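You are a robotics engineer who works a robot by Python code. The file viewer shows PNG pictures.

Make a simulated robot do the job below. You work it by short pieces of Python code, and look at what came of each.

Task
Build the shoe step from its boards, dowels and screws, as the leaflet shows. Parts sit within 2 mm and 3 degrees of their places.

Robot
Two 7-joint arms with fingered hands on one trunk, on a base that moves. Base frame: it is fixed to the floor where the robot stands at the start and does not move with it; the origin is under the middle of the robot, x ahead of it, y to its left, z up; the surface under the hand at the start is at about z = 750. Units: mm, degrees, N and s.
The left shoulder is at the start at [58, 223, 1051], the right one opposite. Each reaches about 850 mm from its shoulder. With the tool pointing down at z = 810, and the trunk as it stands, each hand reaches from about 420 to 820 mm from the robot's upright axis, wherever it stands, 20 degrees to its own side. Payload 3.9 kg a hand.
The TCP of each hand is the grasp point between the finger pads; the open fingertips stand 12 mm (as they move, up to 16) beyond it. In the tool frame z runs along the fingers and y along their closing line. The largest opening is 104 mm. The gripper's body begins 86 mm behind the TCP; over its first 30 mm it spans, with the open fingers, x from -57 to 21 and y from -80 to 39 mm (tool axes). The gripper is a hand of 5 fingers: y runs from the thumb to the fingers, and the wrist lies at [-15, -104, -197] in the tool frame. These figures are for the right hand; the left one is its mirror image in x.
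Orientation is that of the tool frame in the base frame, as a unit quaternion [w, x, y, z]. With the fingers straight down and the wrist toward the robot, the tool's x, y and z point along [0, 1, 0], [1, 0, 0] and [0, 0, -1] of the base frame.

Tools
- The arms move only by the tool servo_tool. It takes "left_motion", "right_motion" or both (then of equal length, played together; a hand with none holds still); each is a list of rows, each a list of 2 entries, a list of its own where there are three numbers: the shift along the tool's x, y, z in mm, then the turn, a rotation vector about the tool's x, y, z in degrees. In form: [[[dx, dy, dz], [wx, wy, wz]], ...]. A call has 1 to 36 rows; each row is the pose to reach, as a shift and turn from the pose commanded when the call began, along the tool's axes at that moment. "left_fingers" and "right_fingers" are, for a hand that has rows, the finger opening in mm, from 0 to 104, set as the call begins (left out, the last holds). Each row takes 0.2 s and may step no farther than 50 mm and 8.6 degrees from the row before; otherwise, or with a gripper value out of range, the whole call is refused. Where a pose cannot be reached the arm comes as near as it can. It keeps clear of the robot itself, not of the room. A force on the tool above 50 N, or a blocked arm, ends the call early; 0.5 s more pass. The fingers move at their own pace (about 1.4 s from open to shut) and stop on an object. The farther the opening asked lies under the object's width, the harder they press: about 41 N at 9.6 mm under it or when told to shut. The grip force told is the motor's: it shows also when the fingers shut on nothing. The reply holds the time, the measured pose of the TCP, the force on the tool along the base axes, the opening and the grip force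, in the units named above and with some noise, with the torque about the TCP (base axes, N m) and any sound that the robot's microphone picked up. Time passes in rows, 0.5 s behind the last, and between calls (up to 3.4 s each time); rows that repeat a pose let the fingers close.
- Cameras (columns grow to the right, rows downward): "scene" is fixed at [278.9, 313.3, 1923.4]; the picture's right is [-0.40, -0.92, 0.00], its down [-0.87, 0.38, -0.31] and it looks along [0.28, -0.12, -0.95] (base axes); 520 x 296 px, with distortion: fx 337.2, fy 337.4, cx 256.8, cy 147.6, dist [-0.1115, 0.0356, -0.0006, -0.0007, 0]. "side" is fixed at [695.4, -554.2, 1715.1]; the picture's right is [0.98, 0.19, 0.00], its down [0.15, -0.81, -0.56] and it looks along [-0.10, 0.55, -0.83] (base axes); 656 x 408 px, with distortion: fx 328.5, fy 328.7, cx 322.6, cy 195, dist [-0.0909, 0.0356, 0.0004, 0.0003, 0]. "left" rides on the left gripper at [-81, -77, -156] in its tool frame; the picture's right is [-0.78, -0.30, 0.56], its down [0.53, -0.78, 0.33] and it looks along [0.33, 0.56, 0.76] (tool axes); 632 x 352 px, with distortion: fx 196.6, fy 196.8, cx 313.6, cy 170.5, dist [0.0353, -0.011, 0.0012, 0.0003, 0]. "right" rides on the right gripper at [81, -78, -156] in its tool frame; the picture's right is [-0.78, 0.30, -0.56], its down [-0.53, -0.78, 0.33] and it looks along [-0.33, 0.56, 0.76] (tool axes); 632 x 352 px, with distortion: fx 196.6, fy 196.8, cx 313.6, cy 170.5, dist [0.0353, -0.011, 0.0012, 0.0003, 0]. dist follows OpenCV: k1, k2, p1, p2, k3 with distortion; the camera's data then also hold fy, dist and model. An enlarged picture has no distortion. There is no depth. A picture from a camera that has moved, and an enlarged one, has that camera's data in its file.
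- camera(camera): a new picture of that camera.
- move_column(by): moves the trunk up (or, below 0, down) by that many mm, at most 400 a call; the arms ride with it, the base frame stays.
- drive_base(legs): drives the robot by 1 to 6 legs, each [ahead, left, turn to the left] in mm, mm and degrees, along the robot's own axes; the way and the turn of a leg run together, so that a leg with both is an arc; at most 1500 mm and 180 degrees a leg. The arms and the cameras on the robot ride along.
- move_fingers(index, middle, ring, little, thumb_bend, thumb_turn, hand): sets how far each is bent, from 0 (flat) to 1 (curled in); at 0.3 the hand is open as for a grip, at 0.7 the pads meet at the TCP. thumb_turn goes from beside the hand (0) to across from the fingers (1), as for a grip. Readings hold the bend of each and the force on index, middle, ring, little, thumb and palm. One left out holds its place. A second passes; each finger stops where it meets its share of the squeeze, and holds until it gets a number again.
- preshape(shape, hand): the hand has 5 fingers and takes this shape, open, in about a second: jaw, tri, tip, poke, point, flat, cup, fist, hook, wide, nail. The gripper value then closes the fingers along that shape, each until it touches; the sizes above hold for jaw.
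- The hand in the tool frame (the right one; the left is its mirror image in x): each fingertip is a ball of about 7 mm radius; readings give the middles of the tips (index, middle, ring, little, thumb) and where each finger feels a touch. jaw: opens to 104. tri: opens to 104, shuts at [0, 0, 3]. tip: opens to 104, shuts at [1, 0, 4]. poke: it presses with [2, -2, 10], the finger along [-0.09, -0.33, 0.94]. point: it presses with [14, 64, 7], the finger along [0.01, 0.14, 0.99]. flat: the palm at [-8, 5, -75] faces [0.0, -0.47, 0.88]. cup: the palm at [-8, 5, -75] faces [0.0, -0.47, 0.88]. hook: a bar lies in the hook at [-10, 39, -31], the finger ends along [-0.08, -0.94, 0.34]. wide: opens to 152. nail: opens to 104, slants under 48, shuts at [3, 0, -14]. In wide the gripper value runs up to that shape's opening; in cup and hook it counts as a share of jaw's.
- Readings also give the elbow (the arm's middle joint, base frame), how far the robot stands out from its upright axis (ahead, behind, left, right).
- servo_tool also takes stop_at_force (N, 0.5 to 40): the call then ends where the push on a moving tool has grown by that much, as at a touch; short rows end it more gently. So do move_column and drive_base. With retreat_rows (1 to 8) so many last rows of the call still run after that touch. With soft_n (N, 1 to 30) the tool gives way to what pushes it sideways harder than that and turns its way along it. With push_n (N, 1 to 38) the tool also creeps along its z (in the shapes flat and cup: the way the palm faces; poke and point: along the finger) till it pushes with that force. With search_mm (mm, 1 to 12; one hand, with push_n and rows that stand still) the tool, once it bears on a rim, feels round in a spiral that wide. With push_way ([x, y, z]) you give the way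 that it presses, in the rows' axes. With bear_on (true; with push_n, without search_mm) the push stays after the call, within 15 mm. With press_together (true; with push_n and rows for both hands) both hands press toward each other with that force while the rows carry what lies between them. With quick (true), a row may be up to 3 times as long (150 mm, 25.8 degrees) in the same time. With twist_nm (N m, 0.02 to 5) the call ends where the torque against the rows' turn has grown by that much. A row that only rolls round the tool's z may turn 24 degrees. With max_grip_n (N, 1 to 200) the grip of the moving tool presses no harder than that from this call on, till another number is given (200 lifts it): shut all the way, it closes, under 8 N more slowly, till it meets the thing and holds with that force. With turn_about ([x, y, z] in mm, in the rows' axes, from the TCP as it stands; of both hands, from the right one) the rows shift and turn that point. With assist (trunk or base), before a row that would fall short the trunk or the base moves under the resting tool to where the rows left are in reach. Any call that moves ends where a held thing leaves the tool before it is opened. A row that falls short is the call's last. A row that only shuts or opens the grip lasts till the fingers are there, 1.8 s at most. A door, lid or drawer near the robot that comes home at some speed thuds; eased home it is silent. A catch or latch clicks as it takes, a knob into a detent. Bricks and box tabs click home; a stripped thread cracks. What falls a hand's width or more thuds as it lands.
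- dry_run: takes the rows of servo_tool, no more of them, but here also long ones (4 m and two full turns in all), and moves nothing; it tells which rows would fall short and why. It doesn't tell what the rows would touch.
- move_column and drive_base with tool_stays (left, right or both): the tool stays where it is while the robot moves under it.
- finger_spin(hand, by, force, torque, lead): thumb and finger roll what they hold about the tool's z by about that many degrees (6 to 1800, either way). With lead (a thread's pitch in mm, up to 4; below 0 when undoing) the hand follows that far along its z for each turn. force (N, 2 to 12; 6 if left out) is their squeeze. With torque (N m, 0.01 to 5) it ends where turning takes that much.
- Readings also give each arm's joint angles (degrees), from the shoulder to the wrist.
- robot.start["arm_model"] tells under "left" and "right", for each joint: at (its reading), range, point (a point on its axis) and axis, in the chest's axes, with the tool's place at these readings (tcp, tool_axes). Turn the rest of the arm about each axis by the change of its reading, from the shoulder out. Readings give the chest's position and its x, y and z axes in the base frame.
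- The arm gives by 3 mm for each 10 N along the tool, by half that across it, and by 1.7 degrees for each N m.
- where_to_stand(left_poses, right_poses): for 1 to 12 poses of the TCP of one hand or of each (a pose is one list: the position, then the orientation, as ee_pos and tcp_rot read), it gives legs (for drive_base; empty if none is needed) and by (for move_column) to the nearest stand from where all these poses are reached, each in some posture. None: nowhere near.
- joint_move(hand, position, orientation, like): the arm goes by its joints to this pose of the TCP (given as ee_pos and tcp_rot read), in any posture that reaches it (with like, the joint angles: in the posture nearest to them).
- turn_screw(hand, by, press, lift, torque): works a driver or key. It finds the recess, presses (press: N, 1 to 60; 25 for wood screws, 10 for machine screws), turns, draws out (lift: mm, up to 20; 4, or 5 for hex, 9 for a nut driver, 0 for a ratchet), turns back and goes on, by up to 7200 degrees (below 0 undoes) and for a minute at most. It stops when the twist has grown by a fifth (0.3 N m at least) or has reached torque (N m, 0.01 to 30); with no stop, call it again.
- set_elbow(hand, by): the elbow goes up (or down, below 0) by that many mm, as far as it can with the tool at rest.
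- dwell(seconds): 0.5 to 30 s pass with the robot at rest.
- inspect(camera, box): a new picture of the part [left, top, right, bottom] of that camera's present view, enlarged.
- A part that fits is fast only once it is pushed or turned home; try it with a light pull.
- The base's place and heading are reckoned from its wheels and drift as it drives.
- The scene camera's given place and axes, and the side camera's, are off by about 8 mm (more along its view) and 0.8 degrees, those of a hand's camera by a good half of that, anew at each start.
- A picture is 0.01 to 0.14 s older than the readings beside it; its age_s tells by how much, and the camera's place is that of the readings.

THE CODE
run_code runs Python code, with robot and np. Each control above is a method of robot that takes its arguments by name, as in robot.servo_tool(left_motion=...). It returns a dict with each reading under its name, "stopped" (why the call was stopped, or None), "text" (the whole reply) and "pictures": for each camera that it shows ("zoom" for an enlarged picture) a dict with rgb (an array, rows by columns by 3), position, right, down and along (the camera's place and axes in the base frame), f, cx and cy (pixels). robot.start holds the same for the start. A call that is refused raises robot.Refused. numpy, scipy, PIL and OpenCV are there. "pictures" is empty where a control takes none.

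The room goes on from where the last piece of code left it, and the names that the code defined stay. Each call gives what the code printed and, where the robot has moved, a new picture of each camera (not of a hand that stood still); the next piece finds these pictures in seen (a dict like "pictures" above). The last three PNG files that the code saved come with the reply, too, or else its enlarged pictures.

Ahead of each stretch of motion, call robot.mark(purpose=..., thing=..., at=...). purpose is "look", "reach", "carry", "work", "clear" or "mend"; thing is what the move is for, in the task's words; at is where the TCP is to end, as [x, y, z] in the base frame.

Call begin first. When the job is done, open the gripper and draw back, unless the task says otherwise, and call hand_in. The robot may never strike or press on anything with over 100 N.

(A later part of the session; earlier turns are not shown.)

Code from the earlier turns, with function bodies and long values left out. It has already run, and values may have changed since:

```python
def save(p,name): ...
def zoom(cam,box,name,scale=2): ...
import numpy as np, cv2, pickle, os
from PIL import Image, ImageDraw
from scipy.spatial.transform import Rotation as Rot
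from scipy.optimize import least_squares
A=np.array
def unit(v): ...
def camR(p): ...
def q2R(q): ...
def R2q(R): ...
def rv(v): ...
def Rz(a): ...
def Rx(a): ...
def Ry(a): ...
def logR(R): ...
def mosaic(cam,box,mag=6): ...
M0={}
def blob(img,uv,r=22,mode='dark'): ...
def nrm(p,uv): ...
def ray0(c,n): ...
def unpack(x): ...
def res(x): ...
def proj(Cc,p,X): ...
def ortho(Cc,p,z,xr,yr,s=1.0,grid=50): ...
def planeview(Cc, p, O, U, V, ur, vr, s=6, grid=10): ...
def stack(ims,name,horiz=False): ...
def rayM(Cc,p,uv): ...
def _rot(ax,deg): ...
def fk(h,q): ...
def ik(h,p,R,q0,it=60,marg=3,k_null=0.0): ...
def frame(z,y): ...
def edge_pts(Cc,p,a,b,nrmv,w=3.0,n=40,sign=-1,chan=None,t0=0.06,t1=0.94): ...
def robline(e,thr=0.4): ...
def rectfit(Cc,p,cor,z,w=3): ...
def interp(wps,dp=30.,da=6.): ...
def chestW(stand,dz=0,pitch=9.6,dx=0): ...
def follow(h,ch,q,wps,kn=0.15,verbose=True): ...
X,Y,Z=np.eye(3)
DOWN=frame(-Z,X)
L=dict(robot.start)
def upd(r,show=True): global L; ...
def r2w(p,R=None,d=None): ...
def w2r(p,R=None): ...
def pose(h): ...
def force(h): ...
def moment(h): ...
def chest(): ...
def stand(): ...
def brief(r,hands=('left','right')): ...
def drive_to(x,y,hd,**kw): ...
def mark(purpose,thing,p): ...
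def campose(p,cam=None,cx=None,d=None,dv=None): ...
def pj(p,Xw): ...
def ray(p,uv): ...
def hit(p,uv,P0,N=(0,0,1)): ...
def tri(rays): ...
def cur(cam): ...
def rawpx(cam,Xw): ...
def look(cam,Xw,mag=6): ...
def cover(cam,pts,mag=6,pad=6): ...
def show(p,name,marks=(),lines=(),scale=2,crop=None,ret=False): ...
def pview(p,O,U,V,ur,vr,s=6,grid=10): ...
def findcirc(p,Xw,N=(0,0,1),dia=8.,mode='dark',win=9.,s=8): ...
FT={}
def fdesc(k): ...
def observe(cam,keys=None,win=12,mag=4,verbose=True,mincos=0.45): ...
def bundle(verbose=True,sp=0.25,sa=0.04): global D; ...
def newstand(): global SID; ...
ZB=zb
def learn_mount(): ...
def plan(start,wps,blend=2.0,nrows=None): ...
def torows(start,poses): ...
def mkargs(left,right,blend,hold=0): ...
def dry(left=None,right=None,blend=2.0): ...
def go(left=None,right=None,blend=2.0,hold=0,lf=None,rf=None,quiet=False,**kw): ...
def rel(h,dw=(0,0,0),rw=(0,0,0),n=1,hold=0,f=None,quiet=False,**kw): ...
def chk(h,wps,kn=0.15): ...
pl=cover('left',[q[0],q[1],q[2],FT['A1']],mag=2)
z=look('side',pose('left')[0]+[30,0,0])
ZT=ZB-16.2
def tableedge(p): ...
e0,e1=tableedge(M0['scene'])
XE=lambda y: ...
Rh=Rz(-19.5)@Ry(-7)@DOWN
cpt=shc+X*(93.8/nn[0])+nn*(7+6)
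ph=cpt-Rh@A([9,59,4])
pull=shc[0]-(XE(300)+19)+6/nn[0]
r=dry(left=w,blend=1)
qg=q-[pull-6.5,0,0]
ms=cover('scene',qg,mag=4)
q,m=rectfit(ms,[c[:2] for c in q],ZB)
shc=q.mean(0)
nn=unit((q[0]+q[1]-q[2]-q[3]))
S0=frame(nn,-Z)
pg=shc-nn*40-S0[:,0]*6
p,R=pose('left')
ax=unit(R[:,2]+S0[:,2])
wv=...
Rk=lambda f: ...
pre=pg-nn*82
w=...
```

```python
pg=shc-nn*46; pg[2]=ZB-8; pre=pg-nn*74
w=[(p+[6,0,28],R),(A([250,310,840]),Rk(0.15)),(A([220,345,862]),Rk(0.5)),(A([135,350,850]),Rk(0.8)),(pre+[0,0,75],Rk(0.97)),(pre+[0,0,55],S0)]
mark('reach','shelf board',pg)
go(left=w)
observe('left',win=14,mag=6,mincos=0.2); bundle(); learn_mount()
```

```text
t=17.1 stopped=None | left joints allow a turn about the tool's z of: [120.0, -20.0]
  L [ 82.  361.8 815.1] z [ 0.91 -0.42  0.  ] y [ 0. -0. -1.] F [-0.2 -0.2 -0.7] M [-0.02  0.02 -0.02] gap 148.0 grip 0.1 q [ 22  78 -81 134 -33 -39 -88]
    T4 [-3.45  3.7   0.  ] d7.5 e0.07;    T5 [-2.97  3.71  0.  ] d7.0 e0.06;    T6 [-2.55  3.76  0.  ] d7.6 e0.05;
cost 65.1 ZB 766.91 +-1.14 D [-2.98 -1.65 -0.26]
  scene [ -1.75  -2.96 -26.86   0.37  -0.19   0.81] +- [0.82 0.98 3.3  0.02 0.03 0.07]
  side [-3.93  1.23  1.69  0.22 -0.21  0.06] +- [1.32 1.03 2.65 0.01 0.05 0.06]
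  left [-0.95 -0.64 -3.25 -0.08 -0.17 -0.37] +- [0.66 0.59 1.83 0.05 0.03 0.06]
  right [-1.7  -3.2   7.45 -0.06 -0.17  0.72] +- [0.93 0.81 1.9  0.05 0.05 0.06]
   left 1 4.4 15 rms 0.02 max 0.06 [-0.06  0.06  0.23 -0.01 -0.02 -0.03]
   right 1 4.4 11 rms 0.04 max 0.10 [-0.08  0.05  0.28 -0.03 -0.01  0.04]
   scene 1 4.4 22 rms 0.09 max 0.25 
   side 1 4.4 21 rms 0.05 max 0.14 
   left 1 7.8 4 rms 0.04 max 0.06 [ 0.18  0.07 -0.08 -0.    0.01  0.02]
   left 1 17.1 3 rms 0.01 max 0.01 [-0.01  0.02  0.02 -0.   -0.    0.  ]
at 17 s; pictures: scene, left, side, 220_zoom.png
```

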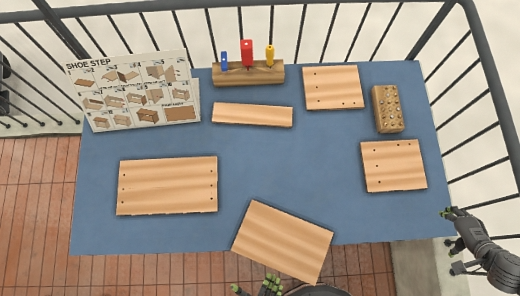

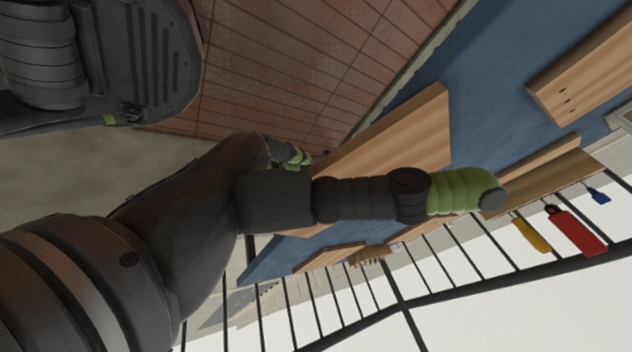

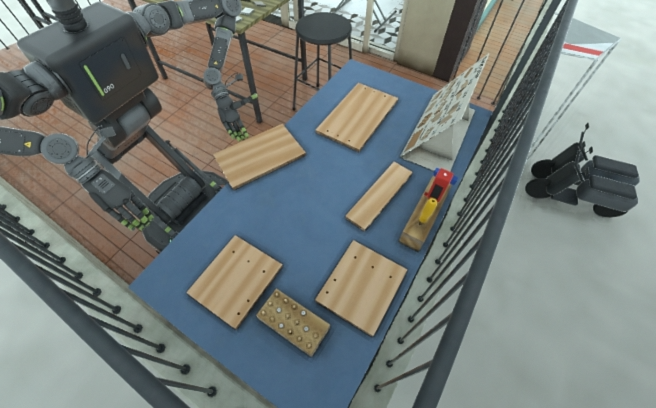

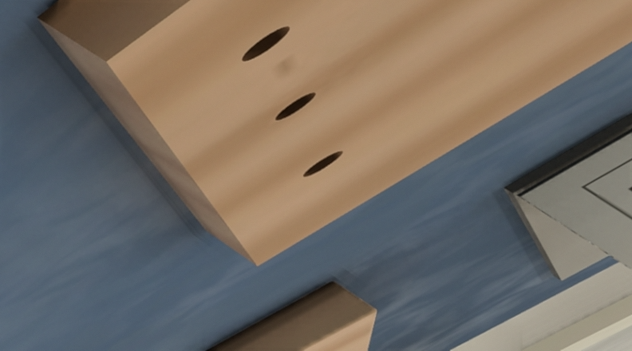

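```python
ZT=ZB-16.2
ms=cover('scene',q,mag=4); 
q,m=rectfit(ms,[c[:2] for c in q],ZB,w=6); q,m=rectfit(ms,[c[:2] for c in q],ZB); print(q,m,[np.linalg.norm(q[i]-q[i-1]) for i in range(4)])
e0,e1=tableedge(M0['scene']); print(XE(335))
shc=q.mean(0); nn=unit((q[0]+q[1]-q[2]-q[3])); S0=frame(nn,-Z)
pg=shc-nn*46; pg[2]=ZB-8.1; pre=pg-nn*72
print(pg,'tips',(pg+A([[-6,15,4],[12,15,4],[28,15,0]])@S0.T))
go(left=[(pre,S0,14),(pg,S0,20)],lf=56,blend=1.5)
print(L['left_fingertips'])
p,R=pose('left')
stack([show(look('side',p),None,marks=p+A(L['left_fingertips'])@R.T,scale=1.3),show(look('left',p,3),None,marks=p+A(L['left_fingertips'])@R.T,scale=1.3)],'a.png')
```

```text
[[342.29 410.48 766.91]
 [210.62 134.86 766.91]
 [ 40.14 216.62 766.91]
 [171.83 491.97 766.91]] [np.int64(40), np.int64(40), np.int64(40), np.int64(40)] [np.float64(188.9421300113752), np.float64(305.45239967916547), np.float64(189.07540230894764), np.float64(305.22892063351037)]
169.30150161636604
[149.73 333.35 758.81] tips [[155.93 337.03 743.81]
 [148.16 320.8  743.81]
 [137.64 308.09 743.81]]
t=19.4 stopped=None | left joints allow a turn about the tool's z of: [140.0, -340.0]
  L [151.3 332.1 758.2] z [ 0.9  -0.43 -0.  ] y [-0.01 -0.   -1.  ] F [0.3 0.6 1. ] M [0.   0.   0.01] gap 56.0 grip 0.0 q [ 32  64 -84 118 -24 -35 -94]
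[[-5.2, 35.4, 3.8], [10.4, 34.9, 4.2], [27.3, 35.3, -0.4], [41.7, 37.5, -12.1], [0.1, -35.6, 3.2]]
at 19 s; pictures: scene, left, side, a.png
```

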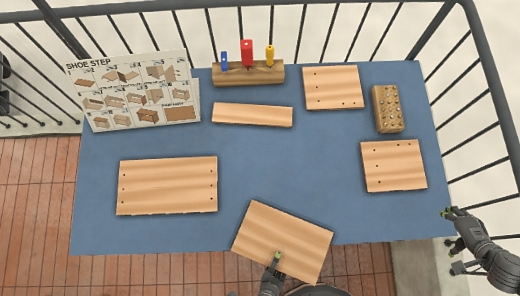

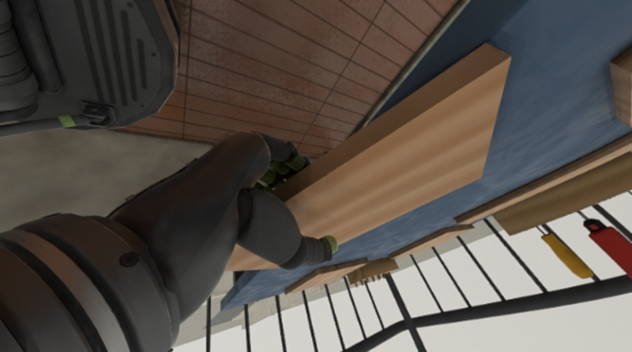

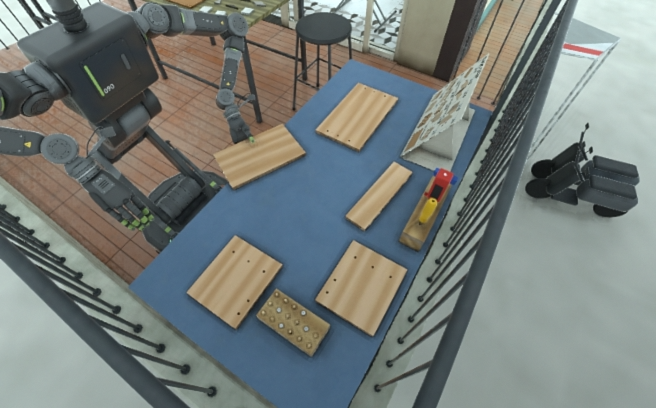

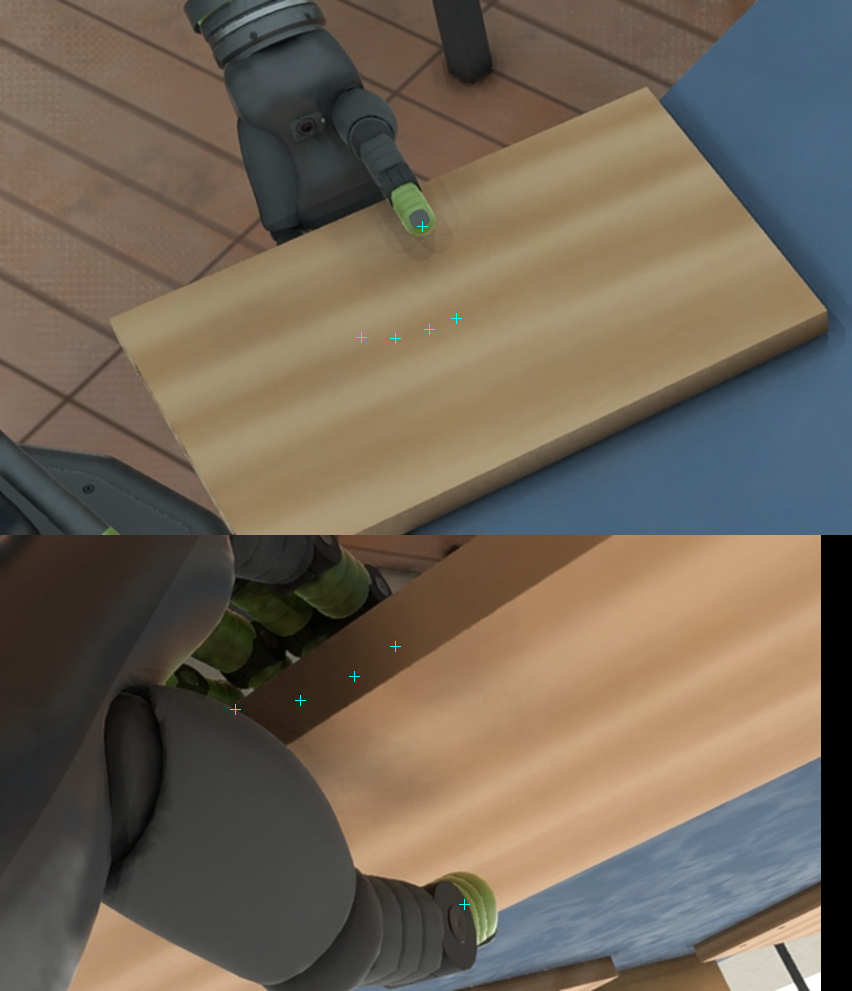

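```python
r=rel('left',n=1,f=0); print(L['left_fingertips'],L['left_finger forces'])
mark('carry','shelf board',pg+[20,-8,30])
r=rel('left',(15,-6,30),n=3); print(L['left_fingertips'],L['left_finger forces'],{k:v for k,v in r.items() if 'touch' in k or 'feel' in k})
print(r['text'])
p,R=pose('left')
qq=q+(p-pg)
stack([show(look('side',shc,4),None,lines=[list(qq)+[qq[0]]],scale=1.3),show(look('left',p,2),None,lines=[list(qq)+[qq[0]]],scale=1.3)],'a.png')
```

```text
t=21.9 stopped=None | left joints allow a turn about the tool's z of: [140.0, -340.0]
  L [151.3 332.5 757.8] z [ 0.9  -0.43 -0.  ] y [-0.    0.01 -1.  ] F [ 0.  -0.4  0.5] M [ 0.37 -0.22  0.  ] gap 7.1 grip 41.4 q [ 32  64 -84 118 -24 -35 -94]
[[-6.6, 12.6, 4.3], [9.8, 12.0, 3.8], [27.5, 13.0, -0.3], [42.9, 12.1, -11.9], [-0.5, -12.5, 2.0]] [21.3, 10.5, 5.1, 6.2, 40.2, 0.1]
t=22.9 stopped=None | left joints allow a turn about the tool's z of: [140.0, -340.0]
  L [164.9 327.9 787.9] z [ 0.9  -0.43 -0.01] y [-0.01  0.   -1.  ] F [ 0.9 -0.6 -5.5] M [0.14 0.25 0.01] gap 7.1 grip 41.0 q [  38   65  -85  122  -15  -37 -100]
[[-5.7, 12.9, 3.9], [10.2, 12.1, 3.4], [27.1, 9.5, -0.9], [41.4, 7.7, -12.4], [-3.2, -12.8, 2.0]] [27.5, 10.5, 3.4, 0.8, 36.4, 0.0] {'left_touch': [[-5.5, 9.3, 4.3], [10.6, 7.3, 3.1], [27.4, 5.0, -0.6], [41.1, 3.0, -11.5], [-2.4, -8.1, 1.7]]}
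time_s: 22.9
left_ee_pos: [274.6, 247.8, 787.9]
left_tcp_rot: [0.259, -0.265, 0.66, -0.653]
left_wrist_force: [0.6, -0.9, -5.5]
left_moment: [0.22, 0.18, 0.01]
left_finger_gap: 7.1
left_grasp_force: 41.0
left_shape: jaw
left_bend: [0.65, 0.67, 0.69, 0.71, 0.66, 1.0]
left_finger forces: [27.5, 10.5, 3.4, 0.8, 36.4, 0.0]
left_fingertips: [[-5.7, 12.9, 3.9], [10.2, 12.1, 3.4], [27.1, 9.5, -0.9], [41.4, 7.7, -12.4], [-3.2, -12.8, 2.0]]
left_touch: [[-5.5, 9.3, 4.3], [10.6, 7.3, 3.1], [27.4, 5.0, -0.6], [41.1, 3.0, -11.5], [-2.4, -8.1, 1.7]]
left_joint angles: [37.5, 64.7, -84.7, 121.6, -14.6, -37.0, -100.0]
left_elbow: [101.6, 650.1, 1027.7]
right_ee_pos: [113.3, -201.8, 977.4]
right_tcp_rot: [-0.001, 0.824, 0.566, 0.0]
right_wrist_force: [-0.4, 0.6, -0.4]
right_moment: [0.0, 0.01, 0.01]
right_finger_gap: 103.8
right_grasp_force: 0.1
right_shape: jaw
right_bend: [0.3, 0.3, 0.3, 0.3, 0.3, 0.97]
right_finger forces: [0.0, 0.0, 0.1, 0.0, 0.0, 0.0]
right_fingertips: [[5.3, 58.0, 3.4], [-11.8, 59.9, 4.7], [-27.7, 59.2, 0.1], [-42.6, 56.9, -19.0], [0.6, -59.1, 1.6]]
right_joint angles: [-26.2, 128.2, 17.9, 128.2, 64.3, -40.4, 78.7]
right_elbow: [-227.4, -278.1, 1330.4]
left joints allow a turn about the tool's z of: [140.0, -340.0]
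trunk travel left (down, up): [-275.0, 116.0]
robot x, y, heading: [-190.8, 217.6, -20.9]
stands out: [509.0, 382.0, 579.0, 557.0]
chest position: [-203.4, 218.9, 1160.0]
chest axes: [[0.9322, -0.3583, -0.0517], [0.3587, 0.9334, -0.0001], [0.0483, -0.0184, 0.9987]]
at 23 s; pictures: scene, left, side, a.png
```

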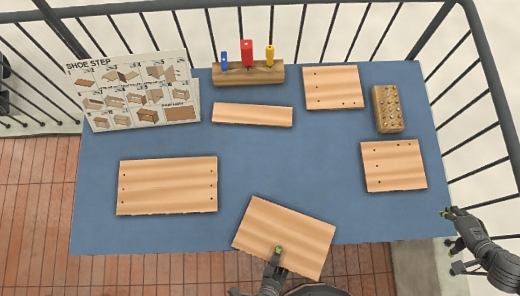

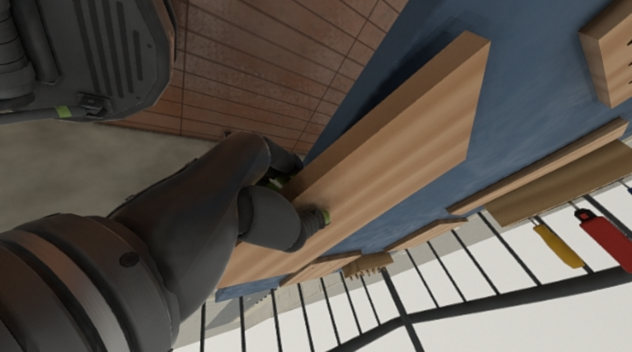

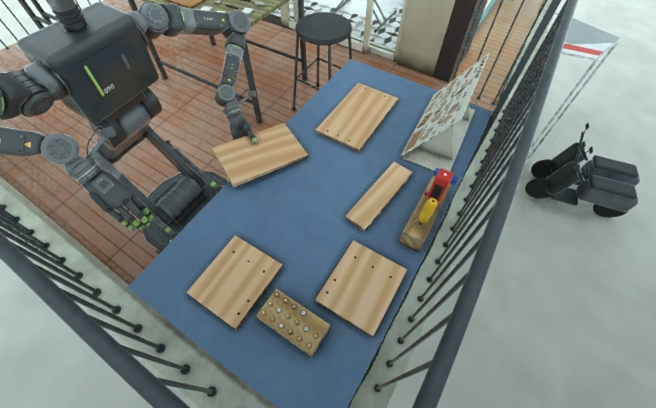

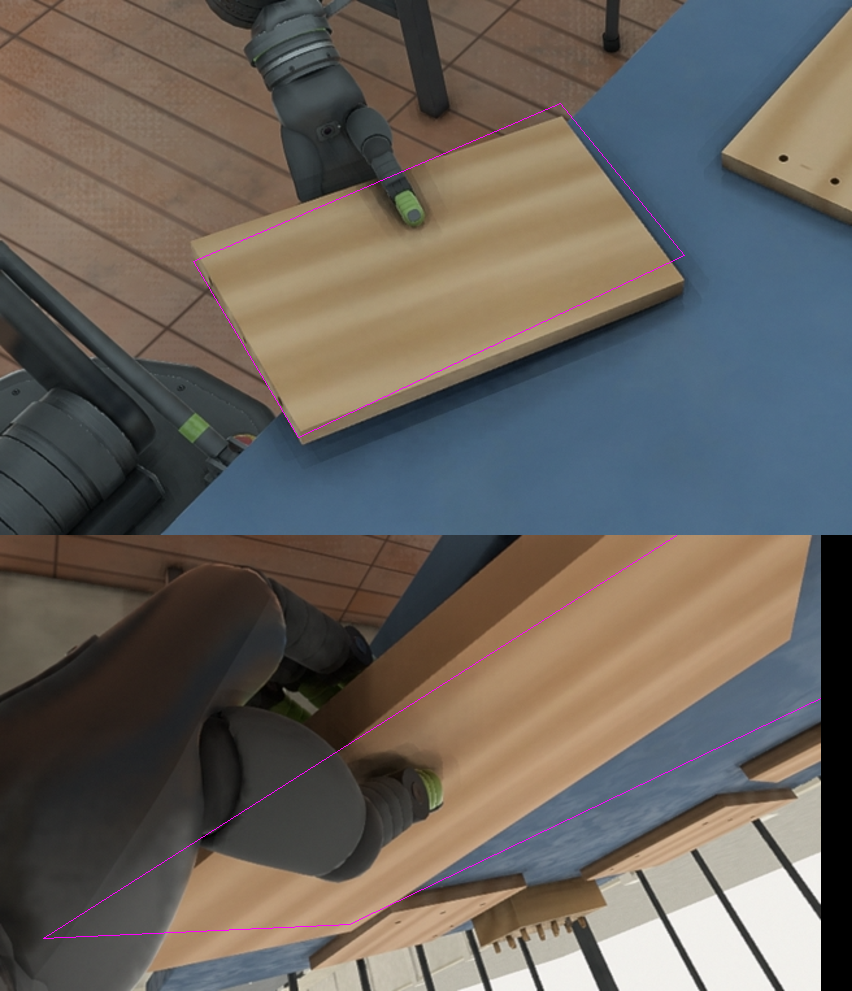

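```python
lib8=r'''
def boxedges(dim):
    h=A(dim,float)/2; E=[]
    for ax in range(3):
        o=[i for i in range(3) if i!=ax]
        for s1 in(-1,1):
            for s2 in(-1,1):
                a=np.zeros(3); a[o[0]]=s1*h[o[0]]; a[o[1]]=s2*h[o[1]]; b=a.copy(); a[ax]=-h[ax]; b[ax]=h[ax]
                n1=np.zeros(3); n1[o[0]]=s1; n2=np.zeros(3); n2[o[1]]=s2; E.append((a,b,n1,n2))
    return E
def hidden(Pw,cam,boxes):
    m=np.zeros(len(Pw),bool)
    for (t,R,dim) in boxes:
        o=(cam-t)@R; d=(Pw-t)@R-o; h=A(dim)/2-0.15
        with np.errstate(all='ignore'): t1=(-h-o)/d; t2=(h-o)/d
        lo=np.minimum(t1,t2).max(1); hi=np.maximum(t1,t2).min(1); m|=(lo<hi)&(lo<0.999)&(hi>0)
    return m
def boxlines(T,dim,p=None):
    t,R=T; out=[]
    for a,b,n1,n2 in boxedges(dim):
        if p is not None:
            v=(campose(p)[0]-t)@R-a
            if v@n1<=0 and v@n2<=0: continue
        out.append([t+R@(a+(b-a)*s) for s in np.linspace(0,1,5) if p is None or (t+R@(a+(b-a)*s)-campose(p)[0])@campose(p)[1][:,2]>20])
    return out
def woodness(c):
    r,g,b=c[...,0],c[...,1],c[...,2]; return (r-b)/(r+g+b+20)
def fitbox(pics,T,dim,widths=(8,4,2,1.2,0.8),step=4.,others=(),prior=None,free_dim=False,verbose=True,crease=True):
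    t,R=A(T[0],float),T[1].copy(); dim=A(dim,float)
    for p in pics:
        p['pose']=campose(p)
        if '_f' not in p: p['_f']=cv2.GaussianBlur(np.asarray(p['rgb']).astype(np.float32),(0,0),0.8); p['_m']=cv2.erode((np.asarray(p['rgb']).sum(2)>0).astype(np.uint8),np.ones((7,7),np.uint8),borderValue=0)
    for w in widths:
        loc=[]; nor=[]; org=[]; wt=[]; cid=[]; uvs=[]
        for ci,p in enumerate(pics):
            c0,Rc=p['pose']; H,W=p['rgb'].shape[:2]
            for a,b,n1,n2 in boxedges(dim):
                v=(c0-t)@R-(a+b)/2; f1,f2=unit(v)@n1,unit(v)@n2
                if max(f1,f2)<=0: continue
                cr=min(f1,f2)>0
                if cr and (not crease or min(f1*dim@np.abs(n2),f2*dim@np.abs(n1))<max(w,1.5)): continue
                Ln=np.linalg.norm(b-a); n=max(2,int(Ln/step)); s=np.linspace(3/Ln,1-3/Ln,n); Pl=a+(b-a)*s[:,None]; Pw=t+Pl@R.T
                dep=(Pw-c0)@Rc[:,2]; ok=(dep>30)&~hidden(Pw,c0,others)
                if ok.sum()==0: continue
                Pl,Pw,dep=Pl[ok],Pw[ok],dep[ok]; e=R@unit(b-a)
                N=np.cross(e,Pw-c0); N/=np.linalg.norm(N,axis=1)[:,None]; N*=np.sign(N@(R@(n1+n2)))[:,None]
                ss=np.linspace(-w-0.8,w+0.8,int(min(161,(2*w+1.6)*12))|1); uv=pj(p,Pw[:,None]+ss[None,:,None]*N[:,None]).astype(np.float32)
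                ok=cv2.remap(p['_m'],uv[...,0],uv[...,1],cv2.INTER_NEAREST).min(1)>0
                if ok.sum()==0: continue
                c=cv2.remap(p['_f'],uv[...,0],uv[...,1],cv2.INTER_LINEAR); ds=ss[1]-ss[0]; k=max(1,int(round(max(0.5,1.5*dep.mean()/p['f'])/ds)))
                cs=cv2.GaussianBlur(c,(0,0),sigmaX=max(0.25/ds,0.5),sigmaY=0.01); gr=np.gradient(cs,axis=1)/ds; g=np.linalg.norm(gr,axis=2)
                ci_=np.roll(c,2*k,1); co=np.roll(c,-2*k,1); wi=woodness(ci_)
                sc=g*(wi>0.07)*((woodness(co)>0.07) if cr else 1)*(1-0.4*(ss/(w+0.8))**2); sc[:,:2]=0; sc[:,-2:]=0
                if not cr: sc=sc*(1+4*np.clip(wi-woodness(co),0,0.3))
                for j in np.nonzero(ok)[0]:
                    i=sc[j].argmax()
                    if sc[j,i]<=0 or g[j,i]*dep[j]/p['f']<2.0: continue
                    lo,hi=max(i-k,0),min(i+k+1,len(ss)); ww=np.maximum(g[j,lo:hi]-0.5*g[j,i],0); o=(ss[lo:hi]*ww).sum()/ww.sum()
                    Q=Pw[j]+o*N[j]; N2=unit(np.cross(e,Q-c0)); loc.append(Pl[j]/dim); nor.append(N2); org.append(Q); wt.append(min(1.,g[j,i]*dep[j]/p['f']/10)*(0.7 if cr else 1)); cid.append(ci)
        loc,nor,org,wt,cid=A(loc),A(nor),A(org),A(wt),A(cid); sg=max(0.12,w/8)
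        def rs(x,raw=False):
            Rn=rv(x[3:6])@R; d=dim+(x[6:9] if free_dim else 0); r=((t+x[:3]+(loc*d)@Rn.T-org)*nor).sum(1)
            if raw: return r
            r=[r*wt/sg,x[:3]/(10*w),x[3:6]/(5*w)]
            if prior is not None: r.append(prior(t+x[:3],Rn))
            if free_dim: r.append(x[6:9]/5)
            return np.concatenate(r)
        so=least_squares(rs,np.zeros(9 if free_dim else 6),loss='cauchy'); x=so.x; r=rs(x,True)
        t=t+x[:3]; R=rv(x[3:6])@R
        if free_dim: dim=dim+x[6:9]
    sd=np.sqrt(np.diag(np.linalg.pinv(so.jac.T@so.jac)))
    if verbose: print('fit',t.round(2),'sd',sd.round(2),[(p['cam'],int((cid==i).sum()),int(((cid==i)&(np.abs(r)<0.3)).sum()),round(float(np.median(np.abs(r[cid==i]))),2) if (cid==i).any() else None) for i,p in enumerate(pics)],dim.round(2) if free_dim else '')
    return (t,R) if not free_dim else ((t,R),dim)
def corners(T,dim): return A([T[0]+T[1]@(A([a,b,c])*A(dim)/2) for a in(-1,1) for b in(-1,1) for c in(-1,1)])
def mul(Ta,Tb): return Ta[0]+Ta[1]@Tb[0],Ta[1]@Tb[1]
def inv(T): return -T[1].T@T[0],T[1].T
def at(T,x): return T[0]+A(x,float)@T[1].T
def sheet(pics,boxes,name='a.png',marks=(),hgt=520):
    ims=[]
    for p in pics:
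        ln=[l for T,dim in boxes for l in boxlines(T,dim,p) if len(l)>1]; ims.append(show(p,None,marks=marks,lines=ln,scale=min(hgt/p['rgb'].shape[0],800/p['rgb'].shape[1])))
    rows=[]
    for i in range(0,len(ims),2):
        o=Image.new('RGB',(sum(k.width for k in ims[i:i+2]),max(k.height for k in ims[i:i+2]))); x=0
        for k in ims[i:i+2]: o.paste(k,(x,0)); x+=k.width
        rows.append(o)
    stack(rows,name)
def views(T,dim,cams,mag={'scene':5,'side':5,'left':2.5,'right':2.5}):
    cs=corners(T,dim); pts=list(cs)+[(a+b)/2 for a in cs for b in cs]; return [cover(c,pts,mag[c],pad=8) for c in cams]
'''
open('lib8.py','w').write(lib8); exec(lib8)
DSH=A([305.3,189.0,16.2])
# shelf axes: a=tool x, b=tool z, c=-tool y
Tsh0=(shc-[0,0,8.1]+(p-pg),Rot.from_rotvec(np.radians(-6*S0[:,2])).as_matrix()@np.stack([S0[:,0],S0[:,2],-S0[:,1]],1))
pics=views(Tsh0,DSH,['scene','side','left'])
Tsh=fitbox(pics,Tsh0,DSH,widths=(16,12,8,5,3,2,1.2,0.8))
sheet(pics,[(Tsh,DSH)])
G=mul(inv(pose('left')),Tsh); G0=np.stack([X,Z,-Y],1); print(G[0],logR(G[1]@G0.T)); print(corners(Tsh,DSH)[:,2])
```

```text
fit [204.93 309.7  782.39] sd [0.02 0.02 0.02 0.01 0.02 0.01] [('scene', 246, 62, 0.65), ('side', 376, 234, 0.12), ('left', 243, 158, 0.2)] 
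[-0.84  4.96 44.  ] [-3.88 -0.29 -6.57]
[763.89 779.93 748.74 764.77 800.01 816.04 784.85 800.89]
at 23 s; pictures: a.png
```

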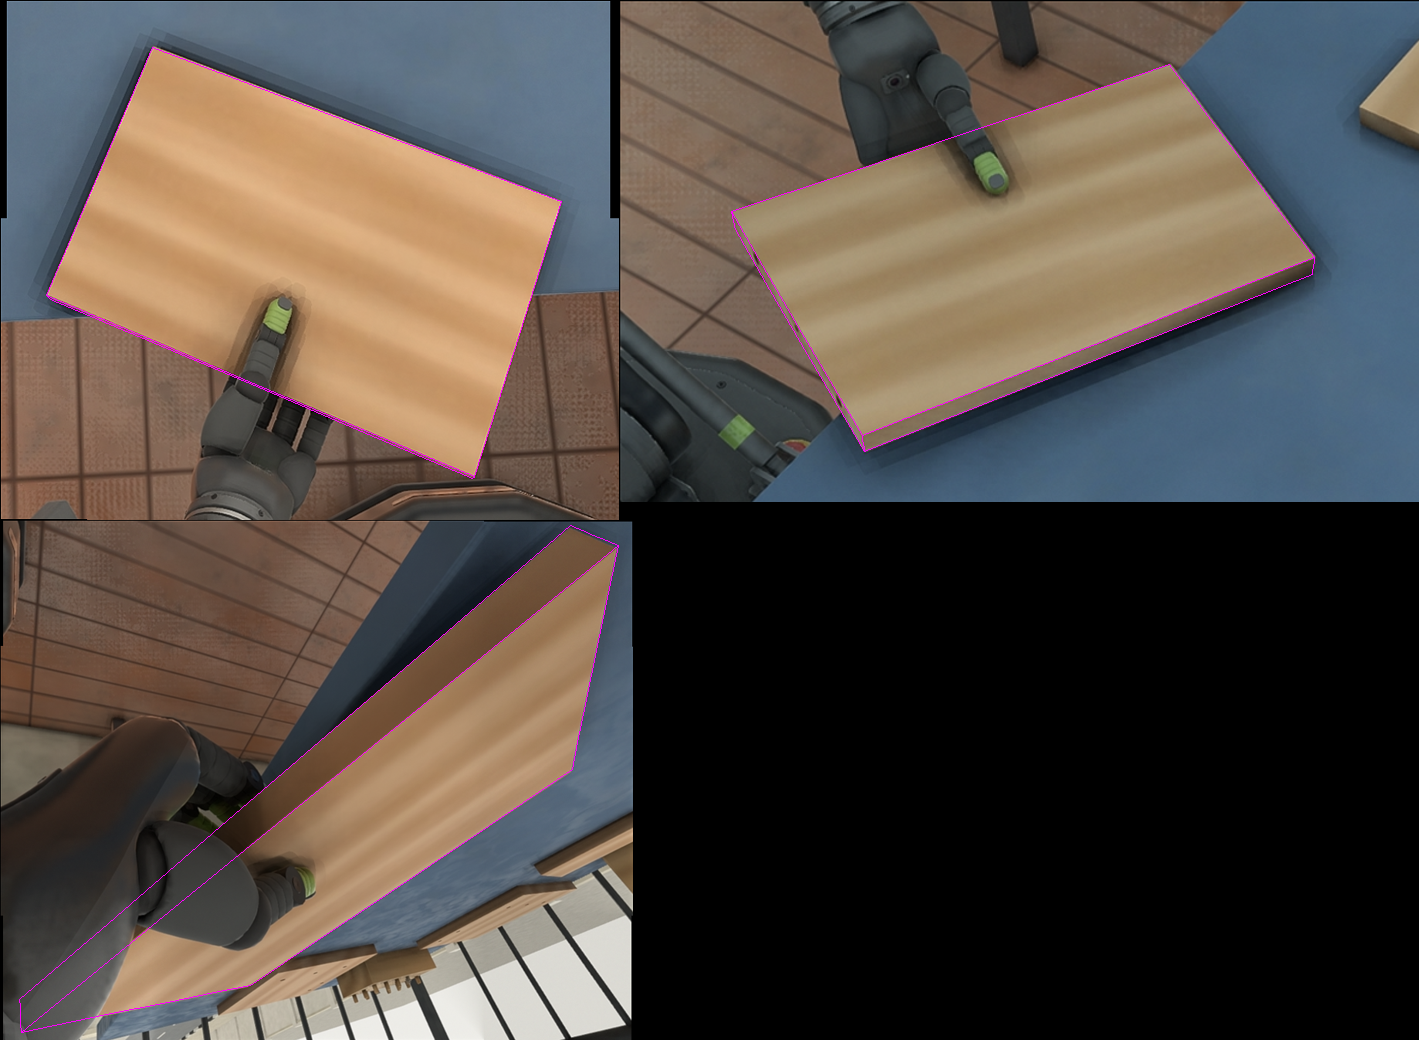

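```python
mark('carry','shelf board',(300,260,930))
p,R=pose('left')
go(left=[(p+[10,-4,25],R,15),(p+[70,-20,70],R,25)],hold=2)
print(L['left_fingertips'],L['left_finger forces'])
T0=mul(pose('left'),G); pics=views(T0,DSH,['scene','side','left'])
Tsh=fitbox(pics,T0,DSH,widths=(16,12,8,5,3,2,1.2,0.8))
sheet(pics,[(Tsh,DSH)])
G=mul(inv(pose('left')),Tsh); print(G[0],logR(G[1]@G0.T)); print(corners(Tsh,DSH)[:,2])
```

```text
t=24.7 stopped=None | left joints allow a turn about the tool's z of: [140.0, -320.0]
  L [235.6 307.3 857.5] z [ 0.9  -0.43 -0.  ] y [-0. -0. -1.] F [ 0.2 -0.5 -6.4] M [0.13 0.28 0.04] gap 7.0 grip 40.6 q [  55   61  -86  121    9  -40 -113]
[[-5.7, 12.9, 3.9], [10.1, 11.2, 3.3], [26.6, 10.1, 0.4], [41.2, 7.3, -13.2], [-3.2, -12.8, 2.0]] [28.6, 10.9, 3.1, 0.5, 37.0, 0.0]
fit [276.18 289.06 853.69] sd [0.01 0.01 0.02 0.01 0.01 0.01] [('scene', 318, 317, 0.04), ('side', 375, 341, 0.06), ('left', 239, 105, 0.36)] 
[-1.04  3.73 44.51] [-6.05 -0.15 -6.86]
[837.02 853.01 816.83 832.82 874.57 890.55 854.38 870.36]
at 25 s; pictures: scene, left, side, a.png
```

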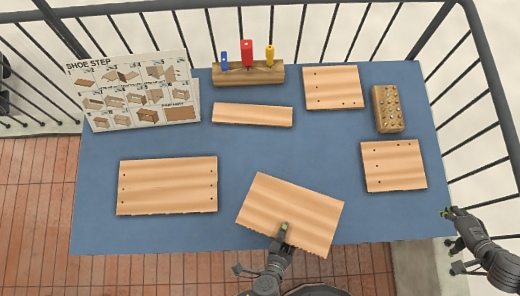

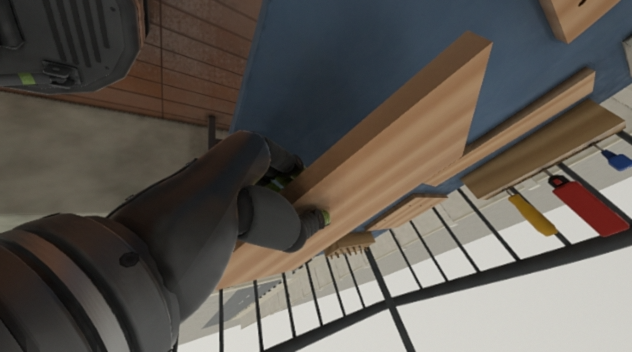

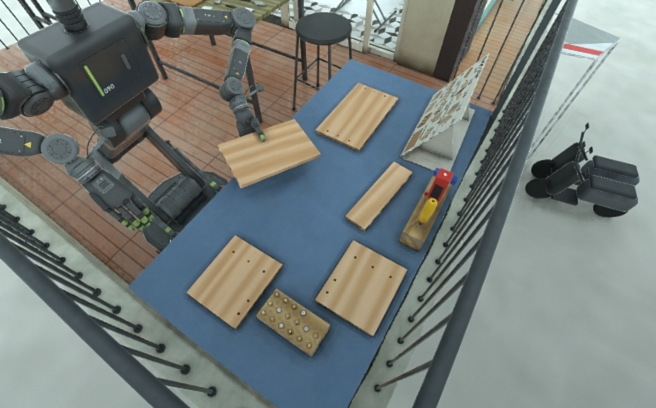

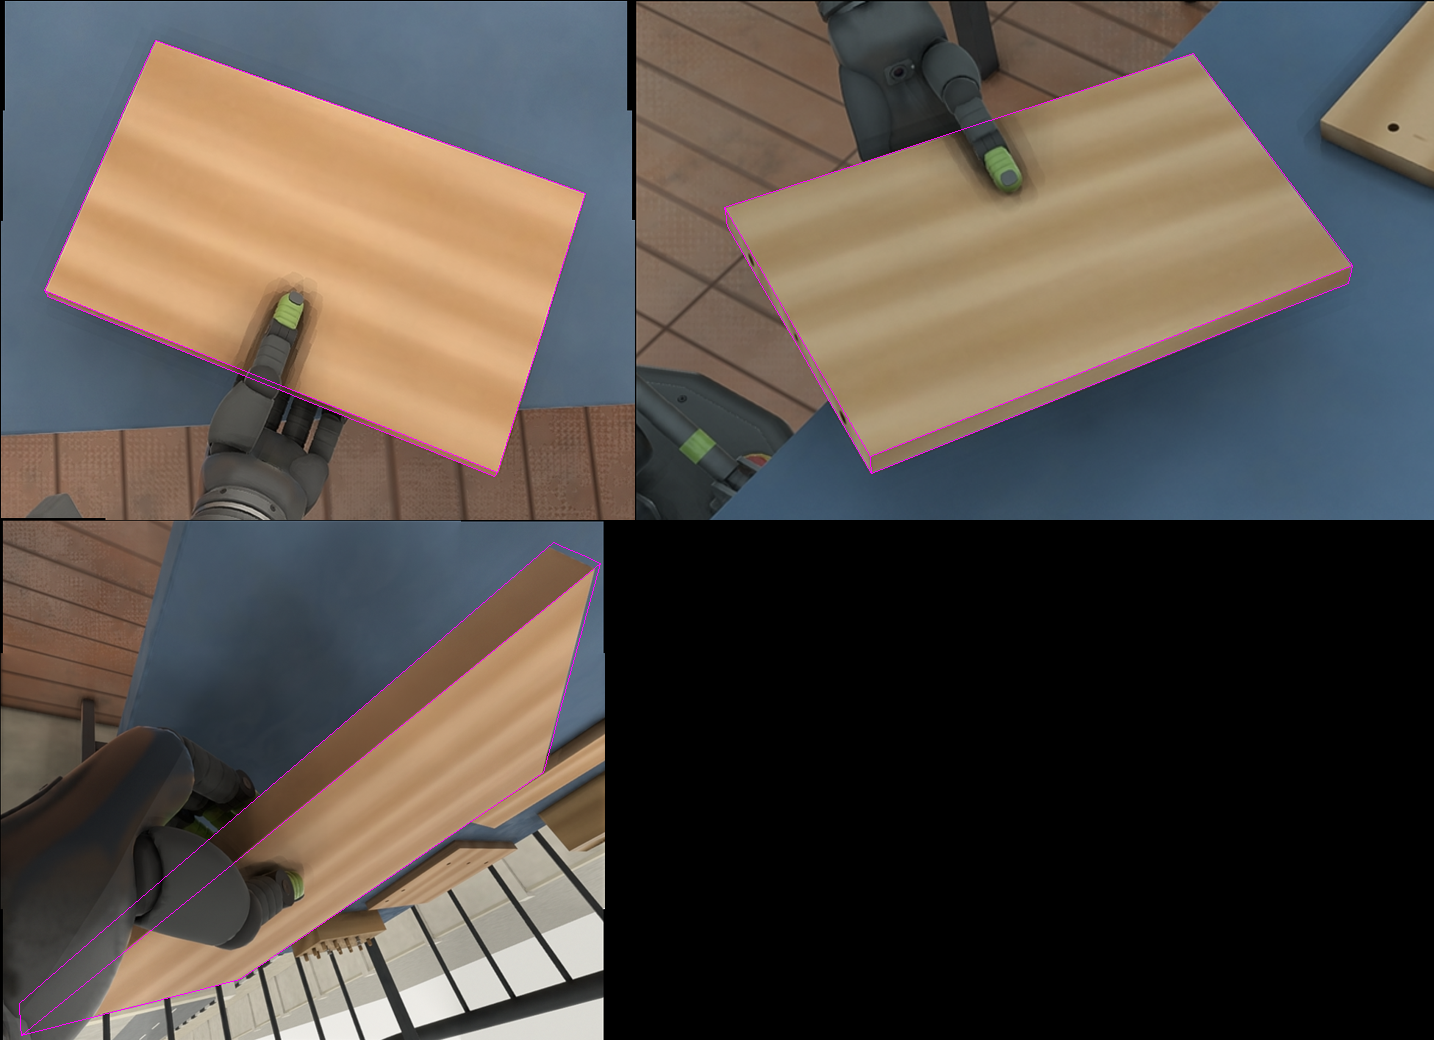

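```python
mark('carry','shelf board',(516,130,903))
r=drive_to(-20,130,0); newstand()
for c in ('right','left'): observe(c,win=14,mag=5,mincos=0.25)
bundle(); learn_mount()
Rb=np.stack([Z,X,Y],1)
Gv=(G[0],rv([-2,0,-6.9])@G0)
Tb=(A([562,135,ZT+152.7+22]),Rb); Th=mul(Tb,inv(Gv)); p,R=pose('left'); wv=logR(Th[1]@R.T); print(Th[0],wv)
w=[(p*0.6+Th[0]*0.4+[0,0,45],rv(wv*0.4)@R),(p*0.2+Th[0]*0.8+[0,0,35],rv(wv*0.85)@R),(Th[0],Th[1],20,5)]
print([corners(mul(x,G),DSH)[:,2].min().round() for x in plan(pose('left'),w)])
chk('left',w); dry(left=w)
```

```text
t=27.2 stopped=None | 
  L [476.5 304.1 858. ] z [ 0.9  -0.43 -0.  ] y [-0. -0. -1.] F [ 0.9 -0.5 -6.1] M [ 0.12  0.26 -0.02] gap 6.8 grip 41.5 q [  55   61  -86  121    9  -40 -113]
  R [ 415.1 -153.7  976.2] z [-0. -0. -1.] y [ 1. -0. -0.] F [-0.   0.4 -0.2] M [-0.02 -0.01 -0.01] gap 103.8 grip 0.1 q [-26 128  18 128  64 -40  79]
stand [-18.47 126.15  -0.06]
    A1 [-0.65  2.58  0.  ] d8.0 e0.05;    A2 [-0.7   2.61  0.  ] d7.5 e0.04;    A3 [-0.77  2.69  0.  ] d8.0 e0.03;    A4 [-1.01  2.51  0.  ] d8.1 e0.04;    A5 [-1.06  2.4   0.  ] d8.1 e0.03;    B1 [-1.35  2.38  0.  ] d8.1 e0.04;    B2 [-1.49  2.45  0.  ] d7.5 e0.03;    B3 [-1.61  2.44  0.  ] d8.0 e0.03;    B4 [-1.46  2.26  0.  ] d8.2 e0.04;    B5 [-1.5  2.2  0. ] d8.1 e0.03;    S1 [-1.09  2.21  0.  ] d10.2 e0.06;    S2 [-1.07  2.19  0.  ] d10.1 e0.04;    S3 [-1.2   2.13  0.  ] d10.1 e0.03;    S4 [-1.18  2.19  0.  ] d10.1 e0.04;

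cost 67.0 ZB 766.93 +-1.14 D [-1.26 -4.17 -0.23]
  scene [ -1.74  -2.98 -26.92   0.37  -0.19   0.81] +- [0.82 0.98 3.3  0.02 0.03 0.07]
  side [-3.92  1.22  1.63  0.22 -0.21  0.06] +- [1.32 1.03 2.65 0.01 0.05 0.06]
  left [-0.96 -0.63 -3.29 -0.08 -0.17 -0.37] +- [0.66 0.59 1.83 0.05 0.03 0.06]
  right [-1.89 -3.11  7.57 -0.06 -0.15  0.71] +- [0.93 0.81 1.9  0.05 0.05 0.06]
   right 1 4.4 11 rms 0.03 max 0.09 [-0.03  0.02  0.21 -0.02 -0.01  0.05]
   scene 1 4.4 22 rms 0.09 max 0.25 
   side 1 4.4 21 rms 0.06 max 0.14 
   left 1 7.8 4 rms 0.03 max 0.06 [ 0.18  0.07 -0.07 -0.    0.01  0.02]
   left 1 17.1 3 rms 0.01 max 0.01 [-0.01  0.02  0.02 -0.   -0.    0.  ]
   right 2 27.2 14 rms 0.02 max 0.06 [-0.12  0.07  0.17 -0.01  0.   -0.01]
[517.39 137.03 926.8 ] [-81.76  16.85  22.54]
[np.float64(817.0), np.float64(818.0), np.float64(820.0), np.float64(822.0), np.float64(824.0), np.float64(822.0), np.float64(815.0), np.float64(807.0), np.float64(801.0), np.float64(797.0), np.float64(794.0), np.float64(789.0), np.float64(781.0), np.float64(774.0), np.float64(772.0)]
   0 err 0.0 marg 23 [  56.   61.  -87.  121.    9.  -40. -112.] elbow [ 151.  625. 1053.] wrist [294. 374. 963.]
   1 err 0.0 marg 20 [ 52.  54. -73. 124.  13. -38. -87.] elbow [ 171.  602. 1027.] wrist [ 307.  332. 1009.]
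   2 err 0.0 marg 21 [ 34.  36. -54. 119.  -2. -34. -60.] elbow [162. 525. 927.] wrist [313. 270. 987.]
   3 err 0.0 marg 28 [ 25.  24. -48. 112. -11. -29. -53.] elbow [139. 467. 880.] wrist [317. 232. 954.]
rows 15 every row is in reach
left fingertips at the last pose, as now bent (base frame): [[534.0, -65.0, 919.0], [533.0, -67.0, 934.0], [529.0, -65.0, 953.0], [517.0, -61.0, 966.0], [540.0, -42.0, 926.0]]
at 27 s; pictures: scene, right, left, side, 274_zoom.png, 275_zoom.png, 276_zoom.png
```

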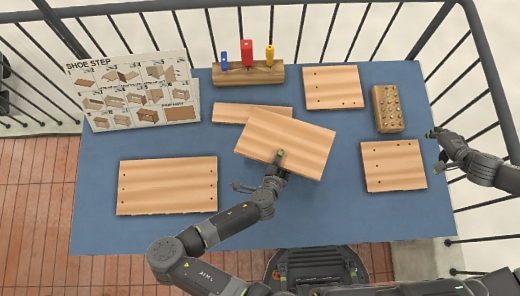

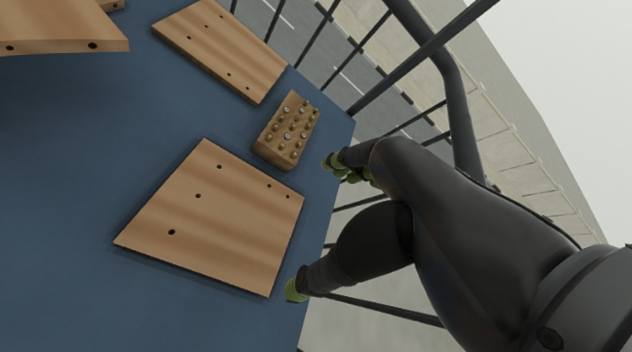

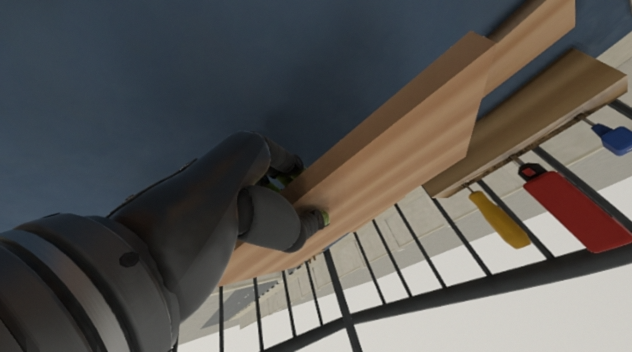

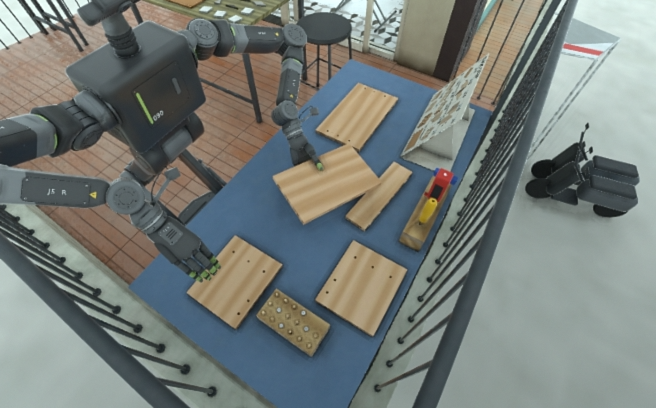

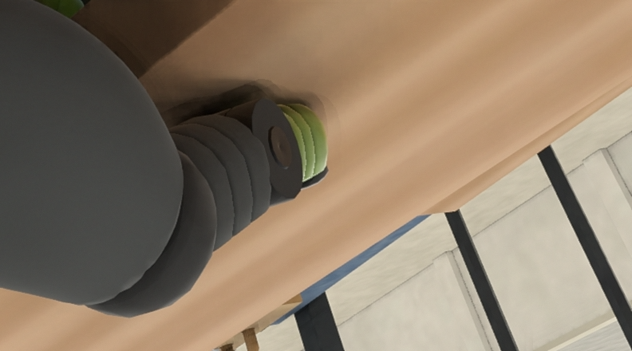

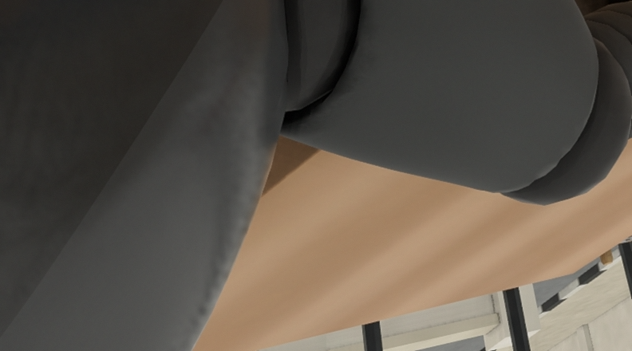

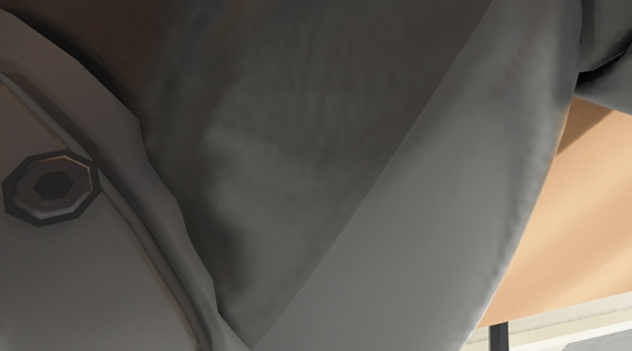

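```python
def tiny(): Image.new('RGB',(4,4)).save('t.png')
go(left=w)
print(L['left_fingertips'],L['left_finger forces'])
T0=mul(pose('left'),Gv); pics=views(T0,DSH,['scene','side','left','right'])
Tsh=fitbox(pics,T0,DSH,widths=(24,16,12,8,5,3,2,1.2,0.8))
sheet(pics,[(Tsh,DSH)])
G=mul(inv(pose('left')),Tsh); print(G[0],logR(G[1]@G0.T)); print(corners(Tsh,DSH)[:,2],logR(Tsh[1]@Rb.T))
```

```text
t=30.7 stopped=None | left joints allow a turn about the tool's z of: [180.0, -70.0]
  L [514.9 135.7 932.5] z [1.   0.03 0.03] y [ 0.04 -0.99 -0.12] F [-3.6 -1.2  7.3] M [ 0.33 -0.11  0.05] gap 5.2 grip 40.8 q [ 24  23 -47 113 -11 -29 -55]
[[-5.8, 7.2, 2.7], [12.0, 10.4, 2.6], [27.8, 11.1, 2.4], [42.5, 12.3, -12.0], [5.5, -16.2, 3.3]] [16.8, 8.2, 9.4, 6.9, 41.8, 0.0]
fit [556.43 144.64 923.63] sd [0.02 0.01 0.03 0.   0.01 0.01] [('scene', 319, 286, 0.09), ('side', 257, 248, 0.07), ('left', 175, 160, 0.14), ('right', 73, 73, 0.08)] 
[-10.9   -6.24  41.58] [ -0.25 -21.96   6.19]
[ 815.04  818.73  750.29  753.99 1093.27 1096.97 1028.52 1032.22] [12.9  20.61  3.22]
at 31 s; pictures: scene, left, side, a.png
```

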